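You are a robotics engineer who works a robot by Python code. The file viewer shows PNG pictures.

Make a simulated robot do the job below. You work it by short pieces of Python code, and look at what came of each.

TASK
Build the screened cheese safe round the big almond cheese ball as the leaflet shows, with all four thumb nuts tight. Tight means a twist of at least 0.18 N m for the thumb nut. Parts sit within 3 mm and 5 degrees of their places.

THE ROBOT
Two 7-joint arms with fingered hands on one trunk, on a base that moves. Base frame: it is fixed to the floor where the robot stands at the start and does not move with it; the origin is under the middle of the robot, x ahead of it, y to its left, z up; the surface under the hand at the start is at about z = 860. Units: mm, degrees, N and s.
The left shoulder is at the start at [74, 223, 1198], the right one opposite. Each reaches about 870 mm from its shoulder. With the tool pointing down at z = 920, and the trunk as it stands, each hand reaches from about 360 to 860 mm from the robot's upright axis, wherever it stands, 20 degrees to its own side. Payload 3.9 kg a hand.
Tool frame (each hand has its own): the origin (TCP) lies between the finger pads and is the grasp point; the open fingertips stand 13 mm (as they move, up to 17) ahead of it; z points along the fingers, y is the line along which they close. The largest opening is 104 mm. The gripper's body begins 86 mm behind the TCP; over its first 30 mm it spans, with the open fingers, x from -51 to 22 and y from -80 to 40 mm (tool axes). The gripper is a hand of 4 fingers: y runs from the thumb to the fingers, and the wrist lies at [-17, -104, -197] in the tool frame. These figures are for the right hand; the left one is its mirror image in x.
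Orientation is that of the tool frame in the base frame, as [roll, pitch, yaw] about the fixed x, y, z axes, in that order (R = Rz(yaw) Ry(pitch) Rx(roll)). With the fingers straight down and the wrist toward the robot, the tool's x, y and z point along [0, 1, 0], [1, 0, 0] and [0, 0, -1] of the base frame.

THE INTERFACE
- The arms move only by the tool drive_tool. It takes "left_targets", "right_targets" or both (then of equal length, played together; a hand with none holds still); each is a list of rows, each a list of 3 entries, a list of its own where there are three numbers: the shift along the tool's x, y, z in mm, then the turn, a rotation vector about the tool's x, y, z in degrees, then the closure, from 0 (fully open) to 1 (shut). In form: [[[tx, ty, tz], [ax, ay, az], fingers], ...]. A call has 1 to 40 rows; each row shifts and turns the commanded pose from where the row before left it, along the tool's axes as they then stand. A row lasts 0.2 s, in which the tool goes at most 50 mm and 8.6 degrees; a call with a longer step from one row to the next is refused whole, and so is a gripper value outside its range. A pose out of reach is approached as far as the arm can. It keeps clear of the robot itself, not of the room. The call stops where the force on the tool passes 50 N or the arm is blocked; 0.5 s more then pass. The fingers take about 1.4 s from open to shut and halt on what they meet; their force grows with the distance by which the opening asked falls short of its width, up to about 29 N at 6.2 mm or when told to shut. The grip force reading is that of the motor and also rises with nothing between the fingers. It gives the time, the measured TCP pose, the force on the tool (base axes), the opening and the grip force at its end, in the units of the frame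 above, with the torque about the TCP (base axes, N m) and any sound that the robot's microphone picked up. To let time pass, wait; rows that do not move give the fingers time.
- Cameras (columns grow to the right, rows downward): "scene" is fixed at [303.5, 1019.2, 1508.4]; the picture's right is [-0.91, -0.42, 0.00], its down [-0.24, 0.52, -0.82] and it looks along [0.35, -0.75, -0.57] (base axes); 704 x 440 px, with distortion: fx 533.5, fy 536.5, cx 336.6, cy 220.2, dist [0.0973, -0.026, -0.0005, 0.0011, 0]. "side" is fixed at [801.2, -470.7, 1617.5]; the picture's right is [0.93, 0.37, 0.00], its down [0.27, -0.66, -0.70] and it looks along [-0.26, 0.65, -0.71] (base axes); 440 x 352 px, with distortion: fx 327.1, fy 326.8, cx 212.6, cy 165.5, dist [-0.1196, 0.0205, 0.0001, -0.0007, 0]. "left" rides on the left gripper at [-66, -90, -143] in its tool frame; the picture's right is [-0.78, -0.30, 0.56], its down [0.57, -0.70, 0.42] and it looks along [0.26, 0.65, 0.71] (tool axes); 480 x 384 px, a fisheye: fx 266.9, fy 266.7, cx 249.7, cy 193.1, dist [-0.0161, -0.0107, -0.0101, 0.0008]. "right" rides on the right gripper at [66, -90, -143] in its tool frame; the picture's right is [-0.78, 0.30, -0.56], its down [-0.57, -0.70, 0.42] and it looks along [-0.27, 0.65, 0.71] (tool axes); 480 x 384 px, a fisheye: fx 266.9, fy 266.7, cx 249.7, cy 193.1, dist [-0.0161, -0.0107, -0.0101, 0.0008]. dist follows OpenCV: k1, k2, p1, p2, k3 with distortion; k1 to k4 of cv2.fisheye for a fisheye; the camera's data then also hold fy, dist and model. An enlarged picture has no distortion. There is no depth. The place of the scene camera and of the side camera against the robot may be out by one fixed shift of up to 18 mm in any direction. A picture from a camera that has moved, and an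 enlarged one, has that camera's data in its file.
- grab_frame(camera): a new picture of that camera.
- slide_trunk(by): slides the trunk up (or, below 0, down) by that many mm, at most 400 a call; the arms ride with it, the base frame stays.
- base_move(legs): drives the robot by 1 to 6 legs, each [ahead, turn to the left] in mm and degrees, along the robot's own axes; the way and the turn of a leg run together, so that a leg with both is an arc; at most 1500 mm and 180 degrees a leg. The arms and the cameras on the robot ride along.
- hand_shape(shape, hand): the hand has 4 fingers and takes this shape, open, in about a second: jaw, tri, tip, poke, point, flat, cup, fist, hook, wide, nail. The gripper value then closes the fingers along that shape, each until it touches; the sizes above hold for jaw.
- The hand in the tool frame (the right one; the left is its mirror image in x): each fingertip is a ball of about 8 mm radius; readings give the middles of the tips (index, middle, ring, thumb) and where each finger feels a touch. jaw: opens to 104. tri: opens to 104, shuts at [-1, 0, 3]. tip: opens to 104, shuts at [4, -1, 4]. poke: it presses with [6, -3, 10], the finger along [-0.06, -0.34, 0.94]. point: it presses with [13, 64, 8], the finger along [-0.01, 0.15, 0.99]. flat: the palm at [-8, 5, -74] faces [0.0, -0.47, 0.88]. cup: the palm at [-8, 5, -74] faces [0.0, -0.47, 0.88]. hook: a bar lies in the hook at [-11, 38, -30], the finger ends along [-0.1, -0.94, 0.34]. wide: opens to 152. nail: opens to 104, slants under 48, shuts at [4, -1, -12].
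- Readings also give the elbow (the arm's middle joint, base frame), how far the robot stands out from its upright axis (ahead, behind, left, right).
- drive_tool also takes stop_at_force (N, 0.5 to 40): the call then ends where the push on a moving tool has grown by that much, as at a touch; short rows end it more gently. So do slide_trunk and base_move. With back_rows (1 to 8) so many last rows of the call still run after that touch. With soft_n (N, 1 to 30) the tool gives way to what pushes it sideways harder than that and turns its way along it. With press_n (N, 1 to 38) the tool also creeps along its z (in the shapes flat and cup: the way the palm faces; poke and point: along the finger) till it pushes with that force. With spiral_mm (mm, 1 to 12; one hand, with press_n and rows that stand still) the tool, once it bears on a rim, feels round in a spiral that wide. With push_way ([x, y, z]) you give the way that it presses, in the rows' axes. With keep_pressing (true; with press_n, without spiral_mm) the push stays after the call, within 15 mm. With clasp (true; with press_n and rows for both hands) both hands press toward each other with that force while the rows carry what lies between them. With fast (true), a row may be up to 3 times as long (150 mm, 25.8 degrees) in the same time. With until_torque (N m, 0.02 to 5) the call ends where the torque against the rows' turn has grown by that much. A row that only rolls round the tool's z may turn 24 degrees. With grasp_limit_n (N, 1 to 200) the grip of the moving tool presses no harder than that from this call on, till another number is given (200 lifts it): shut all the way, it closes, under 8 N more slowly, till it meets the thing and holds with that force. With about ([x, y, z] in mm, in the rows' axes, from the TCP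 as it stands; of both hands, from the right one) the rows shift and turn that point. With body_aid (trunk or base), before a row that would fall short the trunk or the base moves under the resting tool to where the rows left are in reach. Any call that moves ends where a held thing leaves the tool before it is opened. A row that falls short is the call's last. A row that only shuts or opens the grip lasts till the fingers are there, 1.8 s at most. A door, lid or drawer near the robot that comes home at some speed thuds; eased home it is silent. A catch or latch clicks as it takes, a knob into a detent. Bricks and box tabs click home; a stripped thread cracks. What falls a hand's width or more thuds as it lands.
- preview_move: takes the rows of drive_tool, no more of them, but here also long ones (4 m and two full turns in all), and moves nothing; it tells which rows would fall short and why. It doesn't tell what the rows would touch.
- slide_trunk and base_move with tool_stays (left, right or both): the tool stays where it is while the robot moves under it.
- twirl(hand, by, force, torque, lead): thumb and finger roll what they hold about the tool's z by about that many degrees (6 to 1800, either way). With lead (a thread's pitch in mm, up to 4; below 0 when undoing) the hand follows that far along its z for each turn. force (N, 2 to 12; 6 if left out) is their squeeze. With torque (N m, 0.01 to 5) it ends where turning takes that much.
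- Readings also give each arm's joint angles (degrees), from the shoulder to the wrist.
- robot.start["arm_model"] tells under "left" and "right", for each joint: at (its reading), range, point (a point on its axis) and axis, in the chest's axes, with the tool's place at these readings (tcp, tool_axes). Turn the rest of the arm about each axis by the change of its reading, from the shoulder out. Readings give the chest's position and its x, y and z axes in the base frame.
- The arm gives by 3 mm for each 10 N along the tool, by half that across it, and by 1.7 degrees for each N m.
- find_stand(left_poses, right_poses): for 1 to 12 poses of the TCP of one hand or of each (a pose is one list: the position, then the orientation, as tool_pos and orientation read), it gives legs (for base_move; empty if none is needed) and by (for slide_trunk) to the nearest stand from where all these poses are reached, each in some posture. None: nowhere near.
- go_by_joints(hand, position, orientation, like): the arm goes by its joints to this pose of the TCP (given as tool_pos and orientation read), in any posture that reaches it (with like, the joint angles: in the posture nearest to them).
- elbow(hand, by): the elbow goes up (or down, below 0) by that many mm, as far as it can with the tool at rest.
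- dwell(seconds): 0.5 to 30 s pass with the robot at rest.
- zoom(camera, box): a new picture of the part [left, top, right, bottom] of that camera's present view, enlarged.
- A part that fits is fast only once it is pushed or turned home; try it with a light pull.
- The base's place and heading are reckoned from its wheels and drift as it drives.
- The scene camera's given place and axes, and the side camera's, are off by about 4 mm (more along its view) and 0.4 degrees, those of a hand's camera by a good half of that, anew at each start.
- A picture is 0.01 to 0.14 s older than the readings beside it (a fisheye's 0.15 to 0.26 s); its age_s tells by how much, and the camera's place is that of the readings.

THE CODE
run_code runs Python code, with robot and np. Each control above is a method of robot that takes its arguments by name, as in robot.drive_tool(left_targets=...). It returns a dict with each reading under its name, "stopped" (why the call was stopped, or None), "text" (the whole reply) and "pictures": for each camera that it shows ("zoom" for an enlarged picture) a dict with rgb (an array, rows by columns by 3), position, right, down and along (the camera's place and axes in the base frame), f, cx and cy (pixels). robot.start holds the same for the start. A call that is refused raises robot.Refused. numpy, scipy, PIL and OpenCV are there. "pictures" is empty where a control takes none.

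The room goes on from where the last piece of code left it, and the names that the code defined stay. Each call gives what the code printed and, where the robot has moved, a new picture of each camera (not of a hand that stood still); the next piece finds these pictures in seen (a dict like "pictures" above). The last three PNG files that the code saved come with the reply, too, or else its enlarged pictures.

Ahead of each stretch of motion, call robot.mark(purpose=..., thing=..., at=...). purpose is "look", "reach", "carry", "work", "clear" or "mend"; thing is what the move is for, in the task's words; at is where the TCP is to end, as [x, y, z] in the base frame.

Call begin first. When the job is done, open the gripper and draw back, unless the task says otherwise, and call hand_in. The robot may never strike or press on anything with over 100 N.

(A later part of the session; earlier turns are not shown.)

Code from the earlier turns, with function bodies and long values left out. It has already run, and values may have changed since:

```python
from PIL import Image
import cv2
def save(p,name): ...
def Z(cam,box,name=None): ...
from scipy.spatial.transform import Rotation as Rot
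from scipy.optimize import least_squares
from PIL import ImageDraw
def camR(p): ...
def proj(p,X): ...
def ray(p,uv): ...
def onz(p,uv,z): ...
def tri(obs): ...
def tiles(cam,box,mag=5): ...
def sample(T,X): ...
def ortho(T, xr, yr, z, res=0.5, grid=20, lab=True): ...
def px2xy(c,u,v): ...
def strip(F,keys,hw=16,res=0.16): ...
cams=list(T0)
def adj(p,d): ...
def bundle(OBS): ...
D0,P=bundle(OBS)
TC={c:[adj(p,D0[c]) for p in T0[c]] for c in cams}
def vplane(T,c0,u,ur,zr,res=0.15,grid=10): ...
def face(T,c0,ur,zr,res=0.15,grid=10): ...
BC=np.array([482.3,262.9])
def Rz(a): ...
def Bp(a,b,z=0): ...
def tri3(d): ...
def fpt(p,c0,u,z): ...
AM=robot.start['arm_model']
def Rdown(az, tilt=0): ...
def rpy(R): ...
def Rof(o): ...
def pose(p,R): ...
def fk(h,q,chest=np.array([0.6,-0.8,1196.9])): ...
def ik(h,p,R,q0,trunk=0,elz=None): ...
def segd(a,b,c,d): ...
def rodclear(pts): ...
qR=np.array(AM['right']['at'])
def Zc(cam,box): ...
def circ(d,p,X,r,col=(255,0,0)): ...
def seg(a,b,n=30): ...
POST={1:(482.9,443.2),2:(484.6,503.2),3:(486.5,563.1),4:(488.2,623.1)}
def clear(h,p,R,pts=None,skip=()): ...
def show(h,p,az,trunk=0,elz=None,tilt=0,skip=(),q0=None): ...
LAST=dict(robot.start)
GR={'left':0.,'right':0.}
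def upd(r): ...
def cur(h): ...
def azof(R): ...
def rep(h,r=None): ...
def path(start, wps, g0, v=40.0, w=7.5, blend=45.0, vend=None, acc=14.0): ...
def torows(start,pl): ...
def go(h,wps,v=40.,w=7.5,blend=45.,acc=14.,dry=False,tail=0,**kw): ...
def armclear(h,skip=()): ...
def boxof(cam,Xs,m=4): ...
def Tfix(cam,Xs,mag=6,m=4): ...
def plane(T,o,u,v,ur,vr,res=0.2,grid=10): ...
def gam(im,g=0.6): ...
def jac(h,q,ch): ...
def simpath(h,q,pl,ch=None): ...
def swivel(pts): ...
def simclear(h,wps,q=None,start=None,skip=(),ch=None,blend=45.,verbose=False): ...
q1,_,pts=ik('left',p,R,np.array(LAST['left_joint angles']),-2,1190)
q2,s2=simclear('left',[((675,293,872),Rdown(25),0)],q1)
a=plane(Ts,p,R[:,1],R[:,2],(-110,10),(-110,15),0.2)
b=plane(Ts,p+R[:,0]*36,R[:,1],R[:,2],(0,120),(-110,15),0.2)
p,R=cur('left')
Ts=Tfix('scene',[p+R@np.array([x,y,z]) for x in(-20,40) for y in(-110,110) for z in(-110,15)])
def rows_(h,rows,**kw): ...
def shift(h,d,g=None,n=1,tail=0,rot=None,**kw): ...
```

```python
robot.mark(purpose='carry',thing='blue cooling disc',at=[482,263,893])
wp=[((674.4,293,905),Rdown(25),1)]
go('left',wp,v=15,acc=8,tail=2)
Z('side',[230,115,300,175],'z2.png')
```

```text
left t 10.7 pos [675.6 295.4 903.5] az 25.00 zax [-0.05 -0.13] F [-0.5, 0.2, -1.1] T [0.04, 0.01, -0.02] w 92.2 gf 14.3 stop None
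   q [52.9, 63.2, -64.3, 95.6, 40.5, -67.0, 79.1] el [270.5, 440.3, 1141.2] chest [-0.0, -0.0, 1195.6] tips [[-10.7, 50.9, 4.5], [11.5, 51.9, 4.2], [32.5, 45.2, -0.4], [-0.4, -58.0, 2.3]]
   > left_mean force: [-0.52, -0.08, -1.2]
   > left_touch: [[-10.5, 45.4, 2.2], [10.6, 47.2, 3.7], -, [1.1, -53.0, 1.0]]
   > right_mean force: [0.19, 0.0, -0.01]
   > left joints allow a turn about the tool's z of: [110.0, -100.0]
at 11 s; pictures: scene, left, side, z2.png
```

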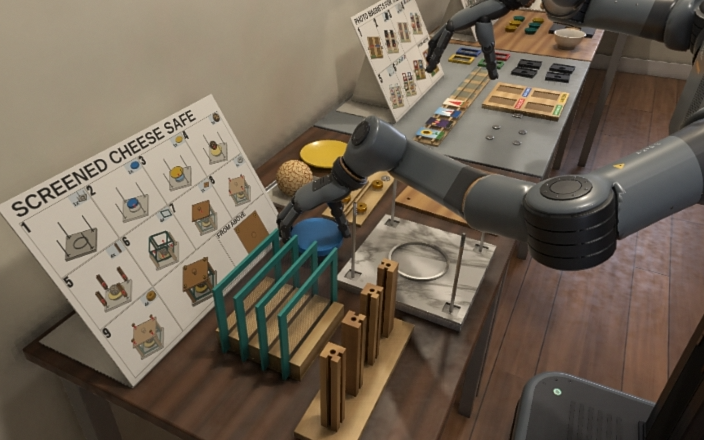

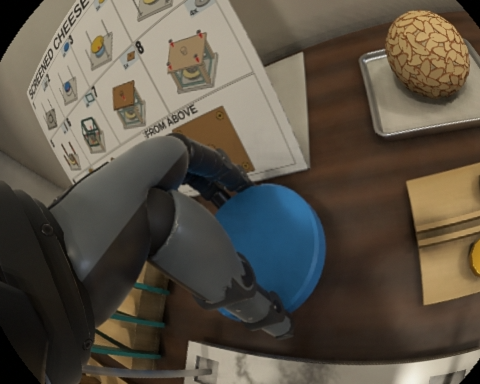

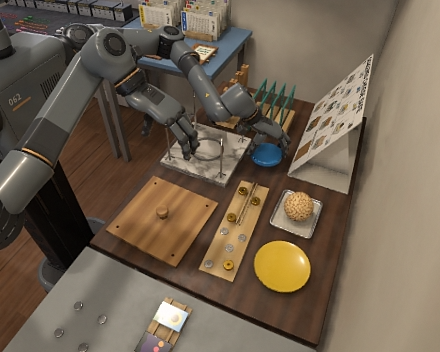

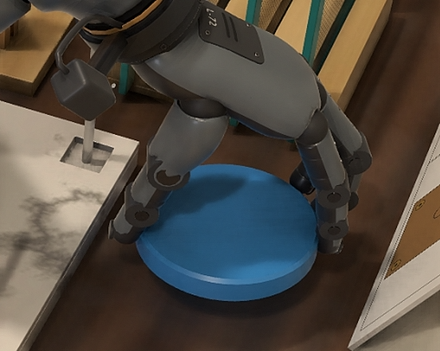

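```python
CMD={'left':(np.array([675.0,293.4,904.0]),Rdown(25)),'right':(np.array([506.1,-3.7,1145.5]),Rof(robot.start['right_orientation']))}
def apply_rows(h,rows):
    p,R=CMD[h]
    for t,a,g in rows: p=p+R@np.array(t); R=R@Rot.from_rotvec(np.radians(a)).as_matrix()
    CMD[h]=(p,R); GR[h]=rows[-1][2]
def after(h,r,rows,kw):
    apply_rows(h,rows)
    if r['stopped'] or 'press_n' in kw or 'soft_n' in kw or np.linalg.norm(CMD[h][0]-cur(h)[0])>5:
        print('  resync; cmd was',CMD[h][0]); CMD[h]=cur(h)
    rep(h); print('   cmd',CMD[h][0],'meas-cmd',cur(h)[0]-CMD[h][0])
def rows_(h,rows,**kw):
    r=upd(robot.drive_tool(**{h+'_targets':rows},**kw)); after(h,r,rows,kw); return r
def mkrows(h,wps,v=40.,w=7.5,blend=45.,acc=14.,tail=0):
    rows=torows(CMD[h],path(CMD[h],wps,GR[h],v,w,blend,acc=acc)); return rows+[[[0,0,0],[0,0,0],rows[-1][2]]]*tail
def go(h,wps,v=40.,w=7.5,blend=45.,acc=14.,dry=False,tail=0,**kw):
    rows=mkrows(h,wps,v,w,blend,acc,tail)
    if dry:
        print(len(rows),'rows;',robot.preview_move(**{h+'_targets':rows})['text'].split('\n')[0]); return
    return rows_(h,rows,**kw)
def shift(h,d,g=None,n=1,tail=0,rot=None,**kw):
    p,R=CMD[h]; g=GR[h] if g is None else g
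    pl=[(p+np.array(d,float)*(i+1)/n,R if rot is None else Rot.from_rotvec(np.radians(rot)*(i+1)/n).as_matrix()@R,g) for i in range(n)]
    return rows_(h,torows(CMD[h],pl)+[[[0,0,0],[0,0,0],g]]*tail,**kw)
tgt=np.r_[BC,0]-Rdown(-12)@np.array([0,-3.2,0])
wp=[((670,291,965),Rdown(24),1),((580,262,975),Rdown(6),1),(tgt+[0,0,962],Rdown(-12),1),(tgt+[0,0,908],Rdown(-12),1)]
simclear('left',wp); go('left',wp,dry=True)
go('left',wp,v=30,acc=10); print(armclear('left'))
def ringpts(c,r,z): 
    t=np.linspace(0,2*np.pi,72); return np.c_[c[0]+r*np.cos(t),c[1]+r*np.sin(t),np.full(72,z)]
def overlay(p,curves,s=1,cols=((255,0,0),(0,255,0),(255,0,255),(255,255,0),(0,255,255))):
    I=Image.fromarray(p['rgb']).resize((p['rgb'].shape[1]*s,p['rgb'].shape[0]*s),Image.BICUBIC); d=ImageDraw.Draw(I)
    for i,c in enumerate(curves):
        for u,v in (proj(p,c)+.5)*s-.5: d.point((round(u),round(v)),fill=cols[i%len(cols)])
    return np.array(I)
box=[np.r_[BC+[a,b],z] for a in(-62,62) for b in(-62,62) for z in(877,915)]
TT={c:Tfix(c,box) for c in('scene','side')}
TT['left']=tiles('left',[190,160,350,340],3)
save(np.hstack([ortho(TT[c],(412,552),(193,333),906,0.25,10) for c in TT]),'o.png')
```

```text
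clear [(19, 'rodNR', 'cam', [485.0, 262.0, 908.0]), (29, 'rodNL', 'flange', [485.0, 262.0, 908.0]), (34, 'rodFL', 'ring', [675.0, 295.0, 913.0])] 
  end q [ 33.  98. -61. 136.  37. -40.  65.] el [ 133.  506. 1231.] margins [ 99.  45.  83.   5. 114.  44.  93.]
11 rows; every row is in reach
left t 13.7 pos [484.7 261.3 907.4] az -12.10 zax [-0.04 -0.2 ] F [0.1, -1.5, -1.4] T [-0.02, -0.02, -0.01] w 95.7 gf 15.0 stop None
   q [30.6, 97.3, -58.7, 136.1, 37.0, -40.1, 64.6] el [134.6, 507.7, 1228.9] chest [0.4, 0.2, 1196.9] tips [[-11.1, 49.7, 4.3], [11.5, 51.9, 4.2], [32.5, 45.2, -0.4], [-0.4, -58.0, 2.3]]
   > left_touch: [[-9.9, 45.0, 2.4], [11.0, 46.1, 3.5], -, [0.7, -52.3, 1.9]]
   > left joints allow a turn about the tool's z of: [20.0, -110.0]
   cmd [485.43 262.23 908.  ] meas-cmd [-0.73 -0.93 -0.6 ]
[(18, 'rodNR', 'cam'), (29, 'rodNL', 'flange'), (66, 'rodFL', 'knuck')]
at 14 s; pictures: scene, left, side, o.png
```

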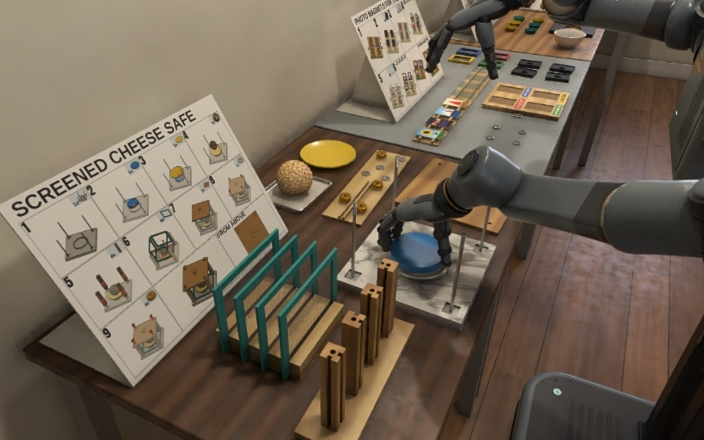

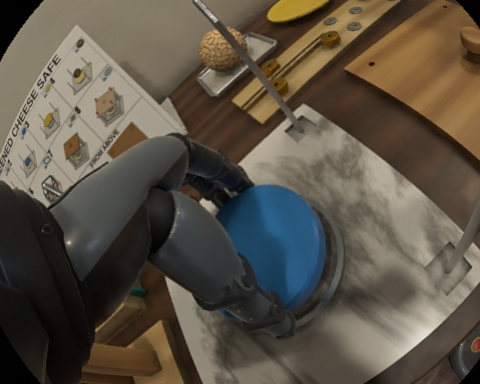

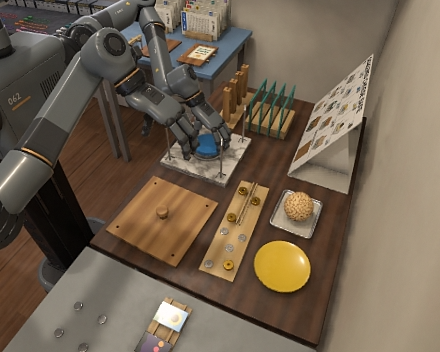

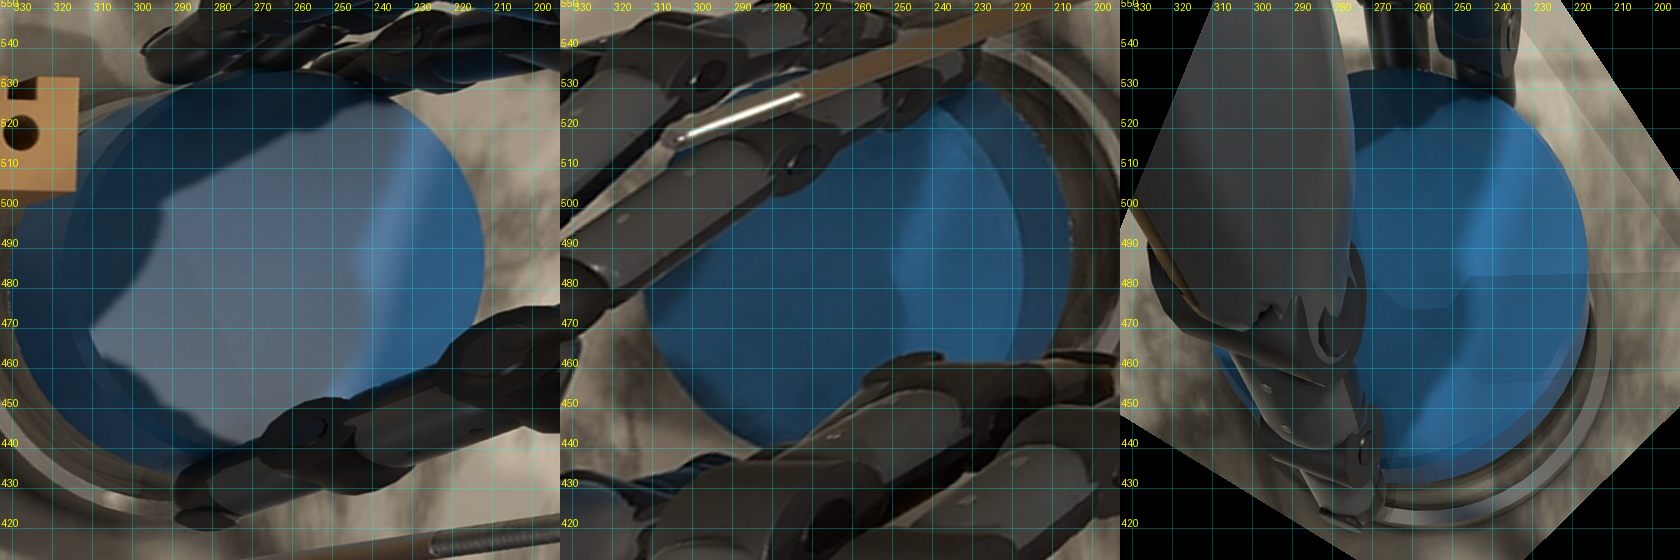

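```python
from scipy.spatial import ConvexHull
from scipy.ndimage import map_coordinates, gaussian_filter
def merge(T,Xs,pad=25):
    # one pinhole picture out of tiles, covering the points Xs
    if isinstance(T,dict): T=[T]
    p0=T[0]; Xs=np.array(Xs,float); o=np.array(p0['position']); a=Xs.mean(0)-o; a/=np.linalg.norm(a)
    up=np.array([0,0,1.]) if abs(a[2])<0.97 else np.array([1.,0,0])
    r=np.cross(a,up); r/=np.linalg.norm(r); d=np.cross(a,r)
    f=max(p['f'] for p in T); q={'position':o,'right':r,'down':d,'along':a,'f':f,'cx':0,'cy':0}
    uv=proj(q,Xs); lo=np.floor(uv.min(0))-pad; hi=np.ceil(uv.max(0))+pad; q['cx'],q['cy']=-lo
    W,H=(hi-lo).astype(int); u,v=np.meshgrid(np.arange(W),np.arange(H))
    X=o+100*(a+((u-q['cx'])/f)[...,None]*r+((v-q['cy'])/f)[...,None]*d)
    q['rgb']=sample(T,X); return q
def xform(M,x): return M@Rot.from_rotvec(np.radians(x[3:6])).as_matrix().T+x[:3]
def hull_sd(uv,pts):
    eq=ConvexHull(uv).equations; return (pts@eq[:,:2].T+eq[:,2]).max(1)
def fit_sil(M,x0,views,score,dof=(0,1,2),search=(3,1.5,1.0),thr=0.15,prior=None,step=5,show=None):
    x=np.array(x0,float); dof=list(dof); SC=[gaussian_filter(score(v['rgb'].astype(float)),0.8) for v in views]
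    for sm in search:
        E=[]
        for v,S in zip(views,SC):
            mmpx=np.linalg.norm(x[:3]-v['position'])/v['f']; uv=proj(v,xform(M,x)); hv=uv[ConvexHull(uv).vertices]; hv=np.vstack([hv,hv[:1]])
            sl=np.r_[0,np.cumsum(np.linalg.norm(np.diff(hv,axis=0),axis=1))]; s=np.arange(0,sl[-1],step)
            at=lambda s:np.c_[np.interp(s%sl[-1],sl,hv[:,0]),np.interp(s%sl[-1],sl,hv[:,1])]
            P_=at(s); t=at(s+2)-at(s-2); t/=np.linalg.norm(t,axis=1)[:,None]; n=np.c_[t[:,1],-t[:,0]]
            ks=np.arange(-sm/mmpx-2,sm/mmpx+2.01,.25); Q=P_[:,None]+ks[None,:,None]*n[:,None]
            prof=map_coordinates(S,[Q[...,1],Q[...,0]],order=1,mode='nearest'); g=prof[:,:-12]-prof[:,12:]
            i=g.argmax(1); ok=(g.max(1)>thr)&(i>0)&(i<g.shape[1]-1)
            E.append(((P_+ks[i+6][:,None]*n)[ok],mmpx))
        def res(z):
            y=x.copy(); y[dof]=z
            r=[hull_sd(proj(v,xform(M,y)),e)*m for v,(e,m) in zip(views,E) if len(e)]
            if prior is not None: r.append((y-np.array(x0))[dof]/np.array(prior)[dof]*0.3)
            return np.concatenate(r)
        s=least_squares(res,x[dof],loss='cauchy',f_scale=0.3,diff_step=1e-5,x_scale=1.0); x[dof]=s.x
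    print('fit',x,'inliers',[(int((np.abs(hull_sd(proj(v,xform(M,x)),e)*m)<0.5).sum()),len(e)) for v,(e,m) in zip(views,E) if len(e)])
    if show:
        ims=[]
        for v,(e,m) in zip(views,E):
            sc_=max(1,int(round(600/max(v['rgb'].shape[:2])))); im=cv2.resize(gam(v['rgb'],.8),None,fx=sc_,fy=sc_,interpolation=cv2.INTER_CUBIC); uv=proj(v,xform(M,x)); hv=(uv[ConvexHull(uv).vertices]+.5)*sc_-.5
            cv2.polylines(im,[np.round(hv*16).astype(np.int32)],True,(255,0,0),1,cv2.LINE_AA,4)
            for q in (e+.5)*sc_-.5: cv2.circle(im,tuple(np.round(q).astype(int)),1,(0,255,0),-1)
            ims.append(im)
        save(hcat(ims),show)
    return x
def hcat(ims):
    H=max(i.shape[0] for i in ims); return np.hstack([np.pad(i,((0,H-i.shape[0]),(0,4),(0,0))) for i in ims])
def vcat(ims):
    W=max(i.shape[1] for i in ims); return np.vstack([np.pad(i,((0,4),(0,W-i.shape[1]),(0,0))) for i in ims])
def lathe(prof,n=72):
    t=np.linspace(0,2*np.pi,n,endpoint=False); return np.vstack([np.c_[r*np.cos(t),r*np.sin(t),np.full(n,z)] for r,z in prof])
blue=lambda a:np.clip((a[...,2]-a[...,0])/(a.sum(-1)/3+15),-0.1,0.25)*3
MD=lathe([(50,0),(50,13.3),(47.3,16)])
x0=np.array([675,293.2,860,0,0,0.]); V=[merge(TC[c],xform(MD,x0)) for c in cams]
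fit_sil(MD,x0,V,blue,show='o.png')
x0=np.array([484,264,892,0,0,0.]); V=[merge(TT[c],xform(MD,x0)) for c in ('scene','side')]
xd=fit_sil(MD,x0,V,blue,dof=(0,1,2,3,4),search=(4,2,1),prior=[9,9,9,3,3,1],show='o2.png')
```

```text
fit [675.35 293.4  860.33   0.     0.     0.  ] inliers [(86, 95), (99, 104), (114, 118), (109, 118)]
fit [485.44 263.96 892.72  -1.84  -0.32   0.  ] inliers [(125, 138), (25, 35)]
at 14 s; pictures: o2.png
```

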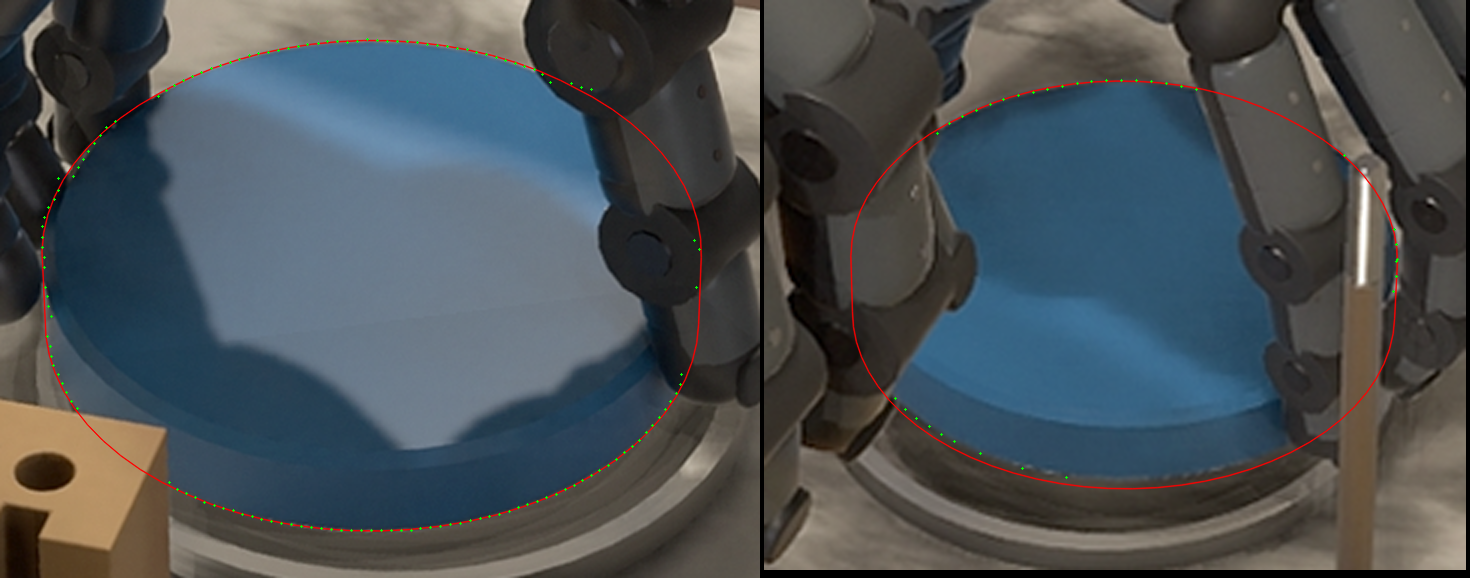

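```python
x0=np.array([675,293.2,860,0,0,0.]); V0=[merge(TC[c],xform(MD,x0)) for c in cams]
fit_sil(MD,x0,V0,blue,show='o.png')
x0=np.array([485,265,893,0,0,0.])
xd=fit_sil(MD,x0,V,blue,dof=(0,1,2,3,4),search=(3,2,1),prior=[9,9,9,1,1,1],show='o2.png',thr=0.08)
Vl=[merge(TT['left'],xform(MD,x0))]
xl=fit_sil(MD,x0,Vl,blue,dof=(0,1,2,3,4),search=(3,2,1),prior=[9,9,9,1,1,1],show='o3.png',thr=0.08)
save(ortho(TT['left'],(412,552),(193,333),883.5,0.2,10),'o4.png')
```

```text
fit [675.35 293.4  860.33   0.     0.     0.  ] inliers [(86, 95), (99, 104), (114, 118), (109, 118)]
fit [485.03 265.05 893.64  -1.74  -0.26   0.  ] inliers [(128, 142), (37, 42)]
fit [485.49 265.52 892.2   -2.2   -0.15   0.  ] inliers [(160, 172)]
at 14 s; pictures: o2.png, o3.png, o4.png
```

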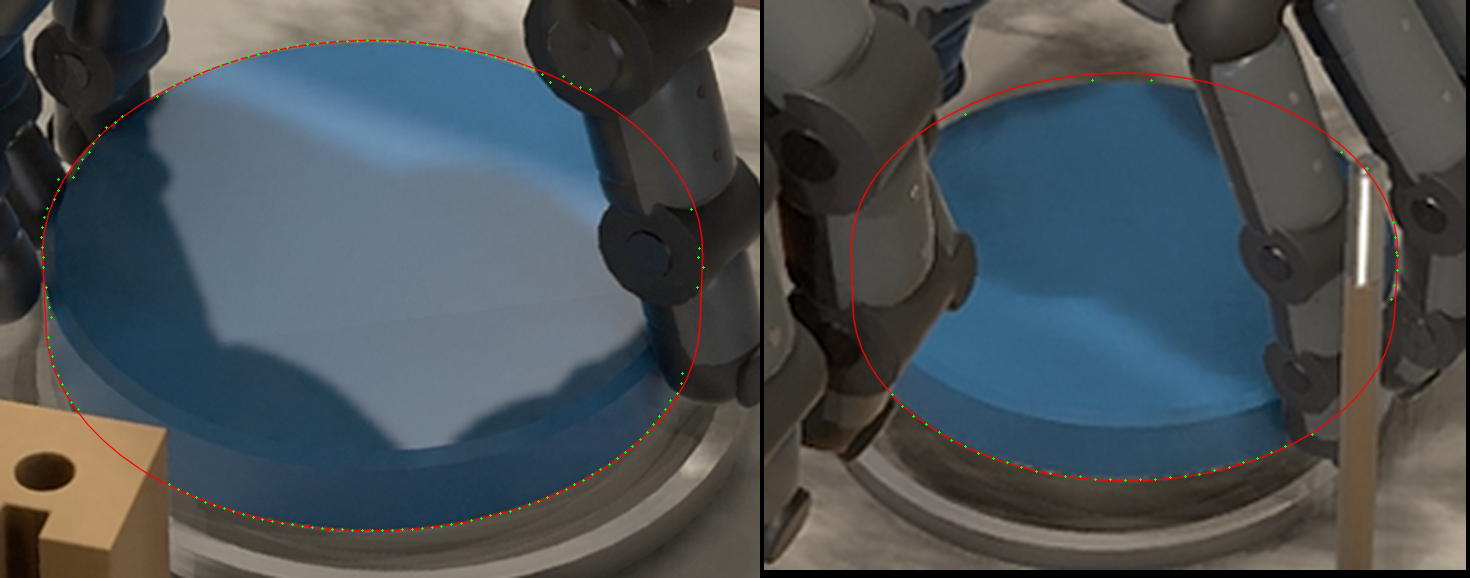

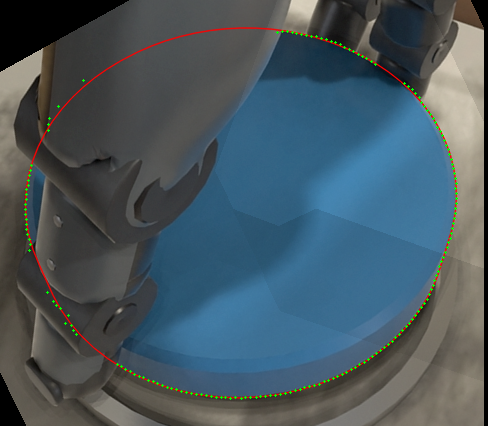

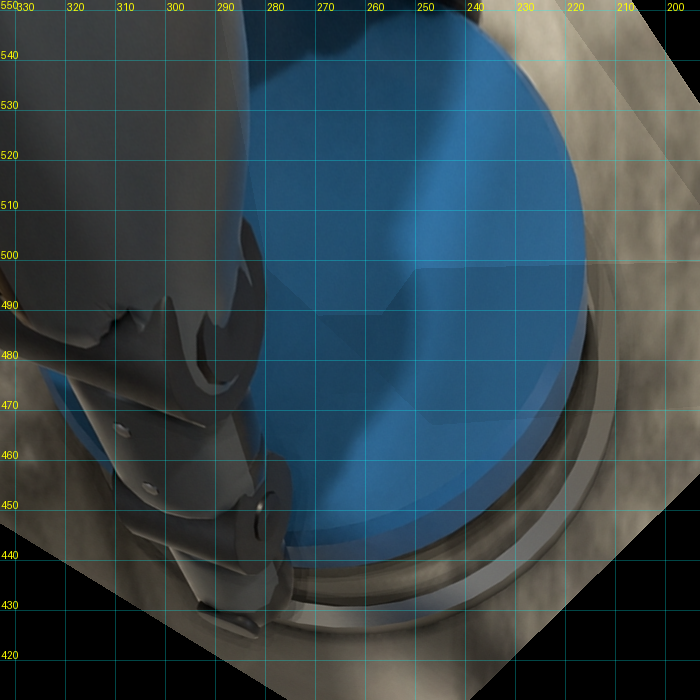

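View /workdir/runs/start0/o.png

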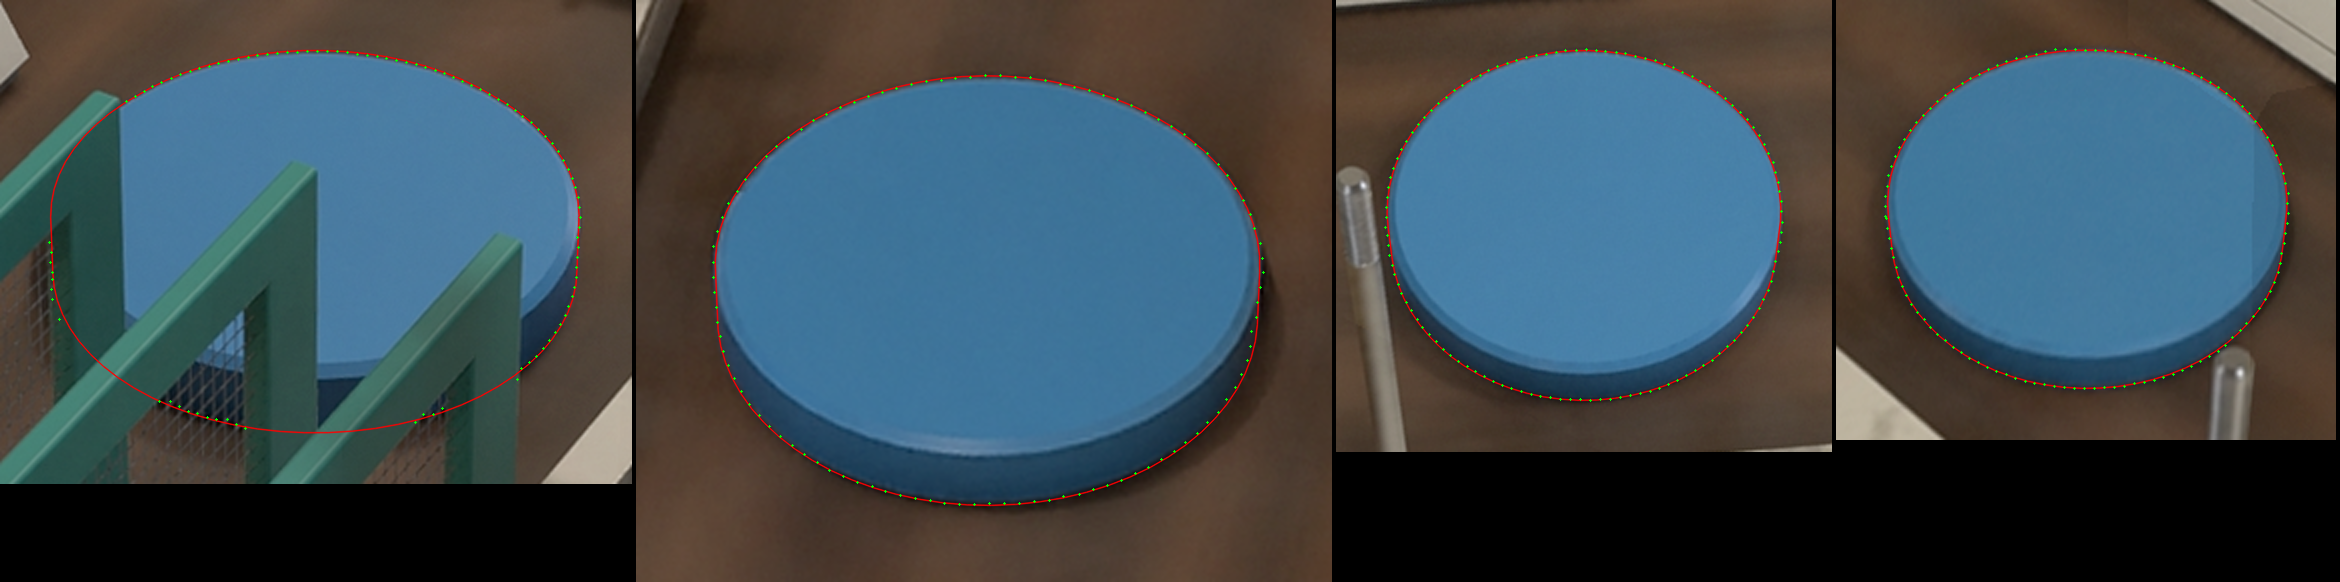

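```python
blue=lambda a:(a[...,2]-a[...,0])/60
MD=lathe([(50,0),(50,12.5),(47.5,15)])
fit_sil(MD,np.array([675,293.2,860,0,0,0.]),V0,blue)
xd=fit_sil(MD,np.array([485.2,264.5,893.5,-2,0,0.]),V,blue,dof=(0,1,2,3,4),search=(3,2,1),prior=[9,9,9,2,2,1],show='o2.png',thr=0.15)
# textured reference patches on known planes
REF=[]
def zb(x,y): return 877.55
for a in np.arange(-100,101,25):
    for b in np.arange(-100,101,25):
        if 35<np.hypot(a,b)<72 or (abs(abs(a)-90)<20 and abs(abs(b)-90)<20): continue
        REF.append(('m',Bp(a,b,877.55)))
for k in('bFL','bFR','bNL','bNR','tFL','tNL','tNR','pNR','pFR','w1','w2','w3','w4','n1','n2','n3','n4','hFL','hFR','hNL','hNR','lFL','lNL'): REF.append((k,P[k]))
for k,v in POST.items(): REF.append(('p%d'%k,np.r_[v,1006]))
def gpatch(T,X,hw,res=0.25):
    im=ortho(T,(X[0]-hw,X[0]+hw),(X[1]-hw,X[1]+hw),X[2],res,0).astype(np.float32)
    if (im.sum(-1)==0).mean()>0.001: return None
    g=np.log(im.mean(-1)+8); return cv2.GaussianBlur(g,(0,0),2)-cv2.GaussianBlur(g,(0,0),14)
TPL=[[t for t in (gpatch(TC[c],X,10) for c in cams) if t is not None] for k,X in REF]
def match(T,skip=(),hw=15,thr=0.8):
    out=[]
    for (k,X),tp in zip(REF,TPL):
        if k in skip or (k=='m' and 'mc' in skip and np.hypot(*(X[:2]-BC))<90): continue
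        g=gpatch(T,X,hw)
        if g is None: continue
        ds=[]
        for t in tp:
            m=cv2.matchTemplate(g,t,cv2.TM_CCOEFF_NORMED); i,j=np.unravel_index(m.argmax(),m.shape)
            if m[i,j]>thr and 0<i<m.shape[0]-1 and 0<j<m.shape[1]-1:
                di=.5*(m[i-1,j]-m[i+1,j])/(m[i-1,j]-2*m[i,j]+m[i+1,j]); dj=.5*(m[i,j-1]-m[i,j+1])/(m[i,j-1]-2*m[i,j]+m[i,j+1])
                ds.append([-(i+di-(m.shape[0]-1)/2)*.25,-(j+dj-(m.shape[1]-1)/2)*.25,0])
        if ds: out.append((k,X,X+np.median(ds,0)))
    return out
def fitcam(T,skip=(),pr=(3,0.4),verbose=True):
    M=match(T,skip); o=np.array(T[0]['position']); Xs=np.array([m[1] for m in M]); ds=np.array([m[2]-o for m in M]); ds/=np.linalg.norm(ds,axis=1)[:,None]
    def res(d): return np.r_[np.cross(Xs-o-d[:3],ds@Rot.from_rotvec(np.radians(d[3:])).as_matrix().T).ravel(),d[:3]/pr[0]*.15,d[3:]/pr[1]*.15]
    s=least_squares(res,np.zeros(6),loss='cauchy',f_scale=0.3); e=np.linalg.norm(s.fun[:-6].reshape(-1,3),axis=1)
    if verbose: print('cam fit',s.x,'n',len(M),'inl',(e<0.5).sum(),'med',np.median(e).round(2))
    return s.x
TT['left']=tiles('left',[180,0,480,384],3)
dl=fitcam(TT['left'],skip=('p1','p2','p3','p4'))
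xl=fit_sil(MD,xd,[merge([adj(p,dl) for p in TT['left']],xform(MD,xd))],blue,dof=(0,1,2,3,4),search=(3,2,1),prior=[9,9,9,1,1,1])
print('TCP by cam', cur('left')[0]+dl[:3]+np.cross(np.radians(dl[3:]),cur('left')[0]-TT['left'][0]['position']),'cmd',CMD['left'][0])
```

```text
fit [675.36 293.41 860.64   0.     0.     0.  ] inliers [(83, 87), (101, 102), (117, 118), (113, 116)]
fit [485.14 264.81 893.84  -2.15  -0.38   0.  ] inliers [(119, 131), (35, 57)]
cam fit [ 0.04  0.11  2.55 -0.34 -0.01 -0.08] n 17 inl 15 med 0.2
fit [485.73 264.63 894.95  -2.45  -0.27   0.  ] inliers [(161, 167)]
TCP by cam [484.83 260.42 909.7 ] cmd [485.43 262.23 908.  ]
at 14 s; pictures: o2.png
```

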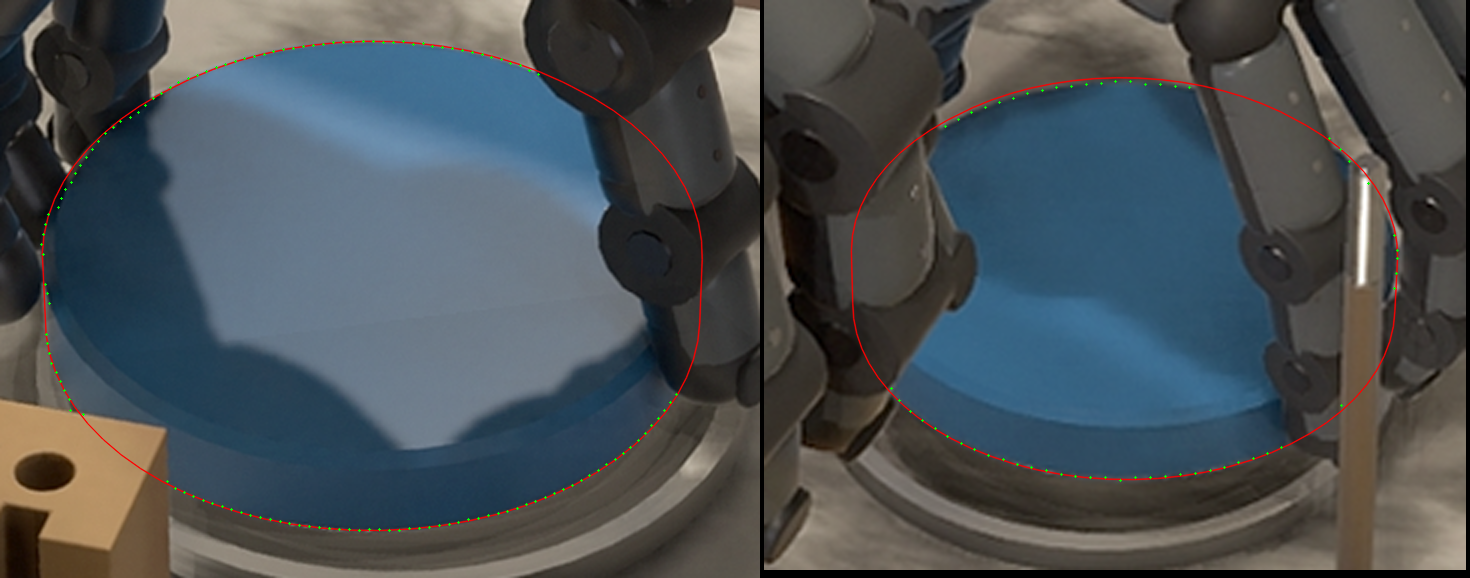

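```python
shift('left',(-3.0,-1.9,-6),rot=(1.6,0,0),n=2)
shift('left',(0,0,-13),n=6,stop_at_force=4,tail=2)
TT={c:Tfix(c,box) for c in('scene','side')}
x0=np.array([482.3,262.9,879,-.5,0,0.]);V=[merge(TT[c],xform(MD,x0),40) for c in ('scene','side')]
xd=fit_sil(MD,x0,V,blue,dof=(0,1,2,3,4),search=(3,2,1),prior=[9,9,9,2,2,1],show='o2.png',thr=0.15)
```

```text
left t 14.3 pos [482.5 259.6 901.3] az -12.10 zax [0.1  1.41] F [1.2, -0.7, -1.5] T [0.01, 0.05, 0.01] w 95.7 gf 15.3 stop None
   q [29.9, 96.1, -59.1, 136.5, 33.9, -42.3, 65.6] el [134.1, 505.0, 1224.3] chest [0.6, 0.2, 1196.9] tips [[-11.1, 49.7, 4.3], [11.5, 51.9, 4.2], [32.5, 45.2, -0.4], [-0.4, -58.0, 2.3]]
   > left_touch: [[-9.9, 45.1, 2.2], [10.9, 46.4, 3.8], -, [0.5, -51.9, 1.7]]
   > left joints allow a turn about the tool's z of: [30.0, -110.0]
   cmd [482.43 260.33 902.  ] meas-cmd [ 0.07 -0.73 -0.7 ]
  resync; cmd was [482.43 260.33 889.  ]
left t 15.9 pos [483.9 261.  895.9] az -12.01 zax [0.68 1.29] F [0.5, 0.4, 0.2] T [-0.01, -0.07, 0.01] w 93.7 gf 15.0 stop stopped in row 5 (left hand): the force on the tool changed by as much as was asked; the commanded pose now lies on the row's line, as far along as the tool got
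   q [31.5, 96.0, -62.0, 136.0, 31.6, -41.3, 67.2] el [136.2, 509.6, 1221.9] chest [-0.3, 0.6, 1196.7] tips [[-11.4, 50.3, 4.9], [11.5, 51.9, 4.2], [32.5, 45.2, -0.4], [-0.4, -58.0, 2.3]]
   > left_touch: [[-10.2, 46.0, 3.8], [10.7, 47.4, 4.9], -, [0.8, -51.5, 2.5]]
   > left joints allow a turn about the tool's z of: [30.0, -110.0]
   > stopped in row 5 (left hand): the force on the tool changed by as much as was asked; the commanded pose now lies on the row's line, as far along as the tool got
   cmd [483.9 261.  895.9] meas-cmd [0. 0. 0.]
fit [482.   263.22 881.23  -2.    -1.16   0.  ] inliers [(98, 118), (49, 51)]
at 16 s; pictures: scene, left, side, o2.png
```

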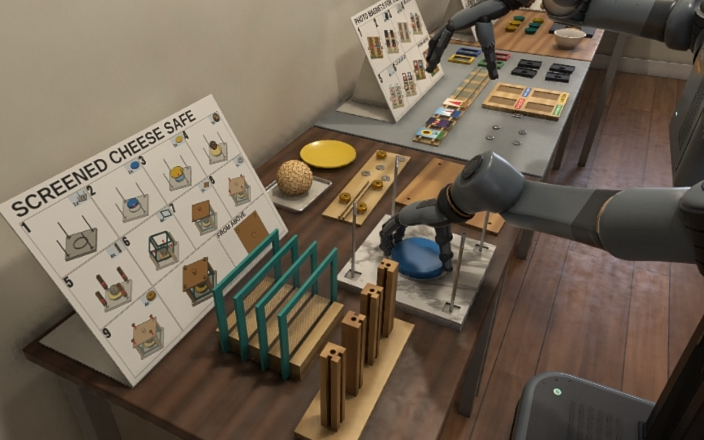

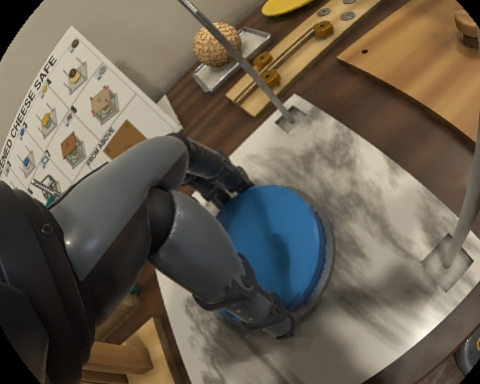

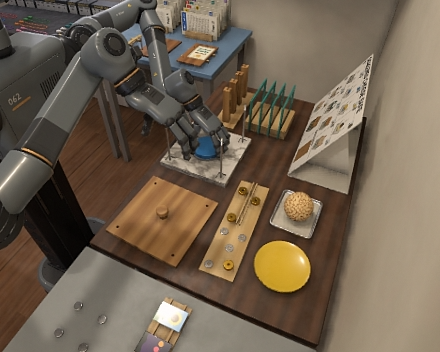

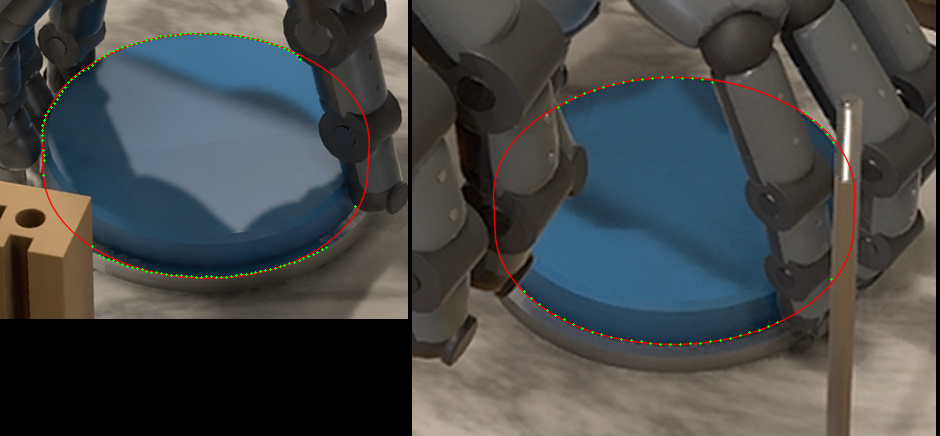

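```python
def handview(h,cam,x=0,yr=(-100,100),zr=(-80,25),res=0.15):
    p,R=cur(h); Ts=Tfix(cam,[p+R@np.array([xx,y,z]) for xx in(-40,40) for y in yr for z in zr])
    return gam(plane(Ts,p+R[:,0]*x,R[:,1],R[:,2],yr,zr,res))
save(vcat([handview('left','scene'),handview('left','side')]),'o.png')
Z('left',[200,220,320,360],'z1.png')
MP=lathe([(70,13),(70,16)]); yel=lambda a:(a[...,0]+a[...,1]-2*a[...,2])/150
x0=np.array([815,-52,860,0,0,0.]); Vp=[merge(TC[c],xform(MP,x0),40) for c in cams]
xp=fit_sil(MP,x0,Vp,yel,show='o2.png')
```

```text
fit [815.2  -52.25 859.49   0.     0.     0.  ] inliers [(120, 135), (118, 186), (82, 102), (104, 119)]
at 16 s; pictures: o.png, z1.png
```

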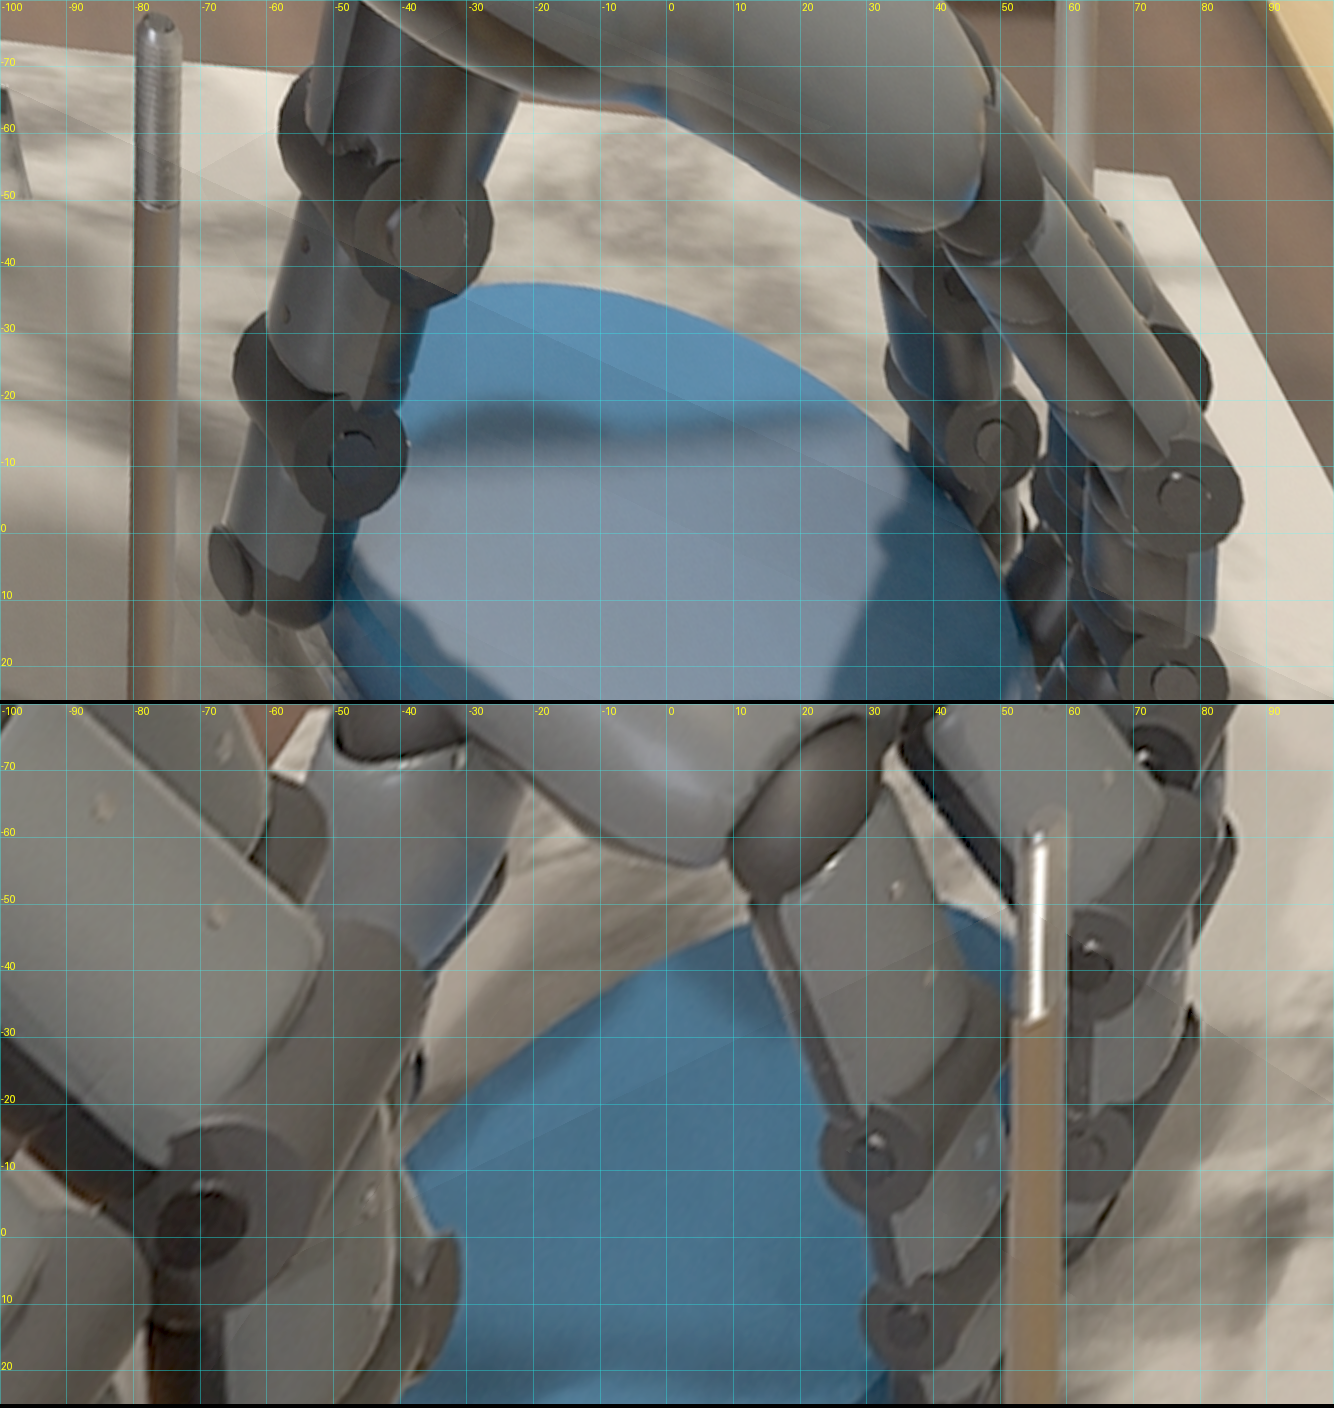

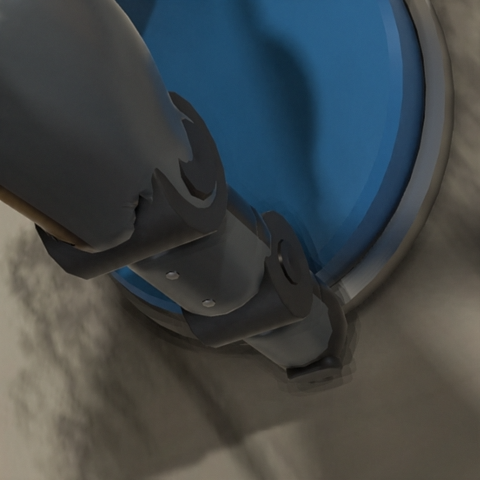

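```python
CUR={'i':np.array([[51,12,4.5],[61.8,13.4,-.4],[77.8,14.4,-9.9],[82.1,14.8,-14]]),'m':np.array([[52,-11,4],[64,-10.4,.8],[78.7,-10.3,-8.8],[83.3,-10.3,-12.6]]),
'r':np.array([[48.7,-34.4,-.1],[65.7,-35.6,-3.6],[77.2,-37,-11.8],[83.5,-36.5,-16.8]]),'t':np.array([[58,0,2.3],[63.3,0,-1],[78.7,0,-10.6],[84.1,0,-14.3]])}
def tipat(f,s):
    c=CUR[f]; return np.array([np.interp(s,c[:,0],c[:,1]),s*(-1 if f=='t' else 1),np.interp(s,c[:,0],c[:,2])])
def Rh(az,roll=0,tilt=0): return Rdown(az,tilt)@Rot.from_euler('y',roll,degrees=True).as_matrix()
def contacts(p,R,c,rad):
    out={}
    for f in 'imrt':
        for s in np.arange(84,45,-.1):
            X=p+R@tipat(f,s)
            if np.hypot(*(X[:2]-c))<rad+(7.5 if f=='t' else 6.3): break
        out[f]=(round(s,1),round(X[2],1))
    return out
PL=np.array([815.1,-52.1])
def platepose(c,z,az,cx=34,cy=-4.5,roll=12,tilt=-1.2):
    return np.r_[c,z]+Rdown(az)@np.array([cx,cy,0]),Rh(az,roll,tilt)
print(Rh(0,12)[:,2])
for cx,cy in((30,-3),(34,-4),(34,-5),(38,-5)):
    p,R=platepose(PL,868,0,cx,cy); print(cx,cy,contacts(p,R,PL,70))
for az in(0,10,20):
    for tr in(0,-50,-100):
        p,R=platepose(PL,868,az); q,e,pts=ik('right',p,R,qR,tr); print(az,tr,'err %.1f'%e,q.round(0),pts[3].round(0),clear('right',p,R,pts))
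for az in(-3,10,20,30,42,60,87,100):
    p,R=platepose(BC,901,az); q,e,pts=ik('right',p,R,qR,0); print(az,'err %.1f'%e,q.round(0),pts[3].round(0),clear('right',p,R,pts))
```

```text
[ 0.    0.21 -0.98]
30 -3 {'i': (np.float64(66.0), np.float64(872.3)), 'm': (np.float64(76.9), np.float64(871.7)), 'r': (np.float64(78.7), np.float64(871.4)), 't': (np.float64(68.9), np.float64(873.8))}
34 -4 {'i': (np.float64(64.1), np.float64(871.2)), 'm': (np.float64(76.8), np.float64(871.6)), 'r': (np.float64(80.0), np.float64(872.4)), 't': (np.float64(65.9), np.float64(871.9))}
34 -5 {'i': (np.float64(65.1), np.float64(871.8)), 'm': (np.float64(77.8), np.float64(872.3)), 'r': (np.float64(81.0), np.float64(873.2)), 't': (np.float64(64.9), np.float64(871.3))}
38 -5 {'i': (np.float64(61.6), np.float64(869.8)), 'm': (np.float64(76.5), np.float64(871.5)), 'r': (np.float64(81.1), np.float64(873.2)), 't': (np.float64(62.6), np.float64(869.9))}
0 0 err 8.0 [ 80.   7. -94.  21.  90. -34.  42.] [ 365. -155. 1143.] [(193, 'rodFR', 'cam'), (245, 'leaf', 'cam'), (282, 'rodNR', 'forearm')]
0 -50 err 0.6 [ 84.   8. -89.  21.  90. -41.  38.] [ 370. -154. 1117.] [(193, 'rodFR', 'cam'), (245, 'leaf', 'cam'), (278, 'rodNR', 'elbow')]
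0 -100 err 0.0 [ 81.  14. -65.  33.  65. -51.  43.] [ 377. -188. 1071.] [(193, 'rodFR', 'cam'), (245, 'leaf', 'cam'), (297, 'rodNR', 'forearm')]
10 0 err 9.0 [ 79.   8. -83.  21.  90. -35.  23.] [ 367. -163. 1143.] [(198, 'rodFR', 'cam'), (265, 'leaf', 'cam'), (293, 'rodNR', 'forearm')]
10 -50 err 1.8 [ 83.   9. -79.  21.  90. -42.  21.] [ 372. -162. 1117.] [(198, 'rodFR', 'cam'), (265, 'leaf', 'cam'), (286, 'rodNR', 'elbow')]
10 -100 err 0.0 [ 81.  14. -60.  31.  70. -51.  26.] [ 377. -189. 1072.] [(198, 'rodFR', 'cam'), (265, 'leaf', 'cam'), (304, 'rodNR', 'forearm')]
20 0 err 12.5 [ 77.   9. -72.  21.  91. -38.   6.] [ 368. -170. 1142.] [(208, 'rodFR', 'cam'), (274, 'leaf', 'knuck'), (301, 'rodNR', 'elbow')]
20 -50 err 5.4 [ 82.  11. -69.  21.  91. -45.   5.] [ 373. -170. 1116.] [(208, 'rodFR', 'cam'), (274, 'leaf', 'knuck'), (293, 'rodNR', 'elbow')]
20 -100 err 1.2 [ 86.  12. -67.  21.  91. -50.   5.] [ 376. -169. 1090.] [(208, 'rodFR', 'cam'), (274, 'leaf', 'knuck'), (287, 'rodNR', 'elbow')]
-3 err 0.0 [ 75.  -6. -82.  75.  33. -80. 109.] [ 336. -103. 1110.] [(8, 'rodNL', 'cam'), (20, 'rodNR', 'forearm'), (76, 'rodFL', 'knuck')]
10 err 0.0 [ 73.  -2. -82.  81.  32. -73.  98.] [ 343. -126. 1103.] [(16, 'rodNR', 'forearm'), (27, 'rodNL', 'cam'), (73, 'rodFL', 'knuck')]
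20 err 0.0 [ 71.   1. -80.  84.  33. -68.  88.] [ 347. -142. 1099.] [(13, 'rodNR', 'forearm'), (45, 'rodNL', 'cam'), (71, 'rodFL', 'knuck')]
30 err 0.0 [ 70.   4. -79.  86.  36. -63.  77.] [ 349. -156. 1095.] [(11, 'rodNR', 'flange'), (64, 'rodNL', 'cam'), (70, 'rodFL', 'knuck')]
42 err 0.0 [ 68.   6. -77.  87.  42. -58.  62.] [ 351. -169. 1093.] [(14, 'rodNR', 'flange'), (70, 'rodFL', 'knuck'), (86, 'rodNL', 'cam')]
60 err 0.0 [ 67.   8. -73.  86.  56. -54.  35.] [ 351. -177. 1090.] [(24, 'rodNR', 'cam'), (68, 'rodFR', 'flange'), (73, 'rodFL', 'knuck')]
87 err 0.0 [ 64.   2. -61.  76.  75. -64.  -9.] [ 341. -158. 1078.] [(8, 'rodNR', 'cam'), (35, 'rodFR', 'flange'), (76, 'rodNL', 'knuck')]
100 err 0.0 [ 65.  -2. -55.  67.  80. -73. -27.] [ 336. -135. 1081.] [(21, 'rodFR', 'flange'), (27, 'rodNR', 'cam'), (73, 'rodNL', 'knuck')]
at 16 s; pictures: none, as the robot has not moved
```

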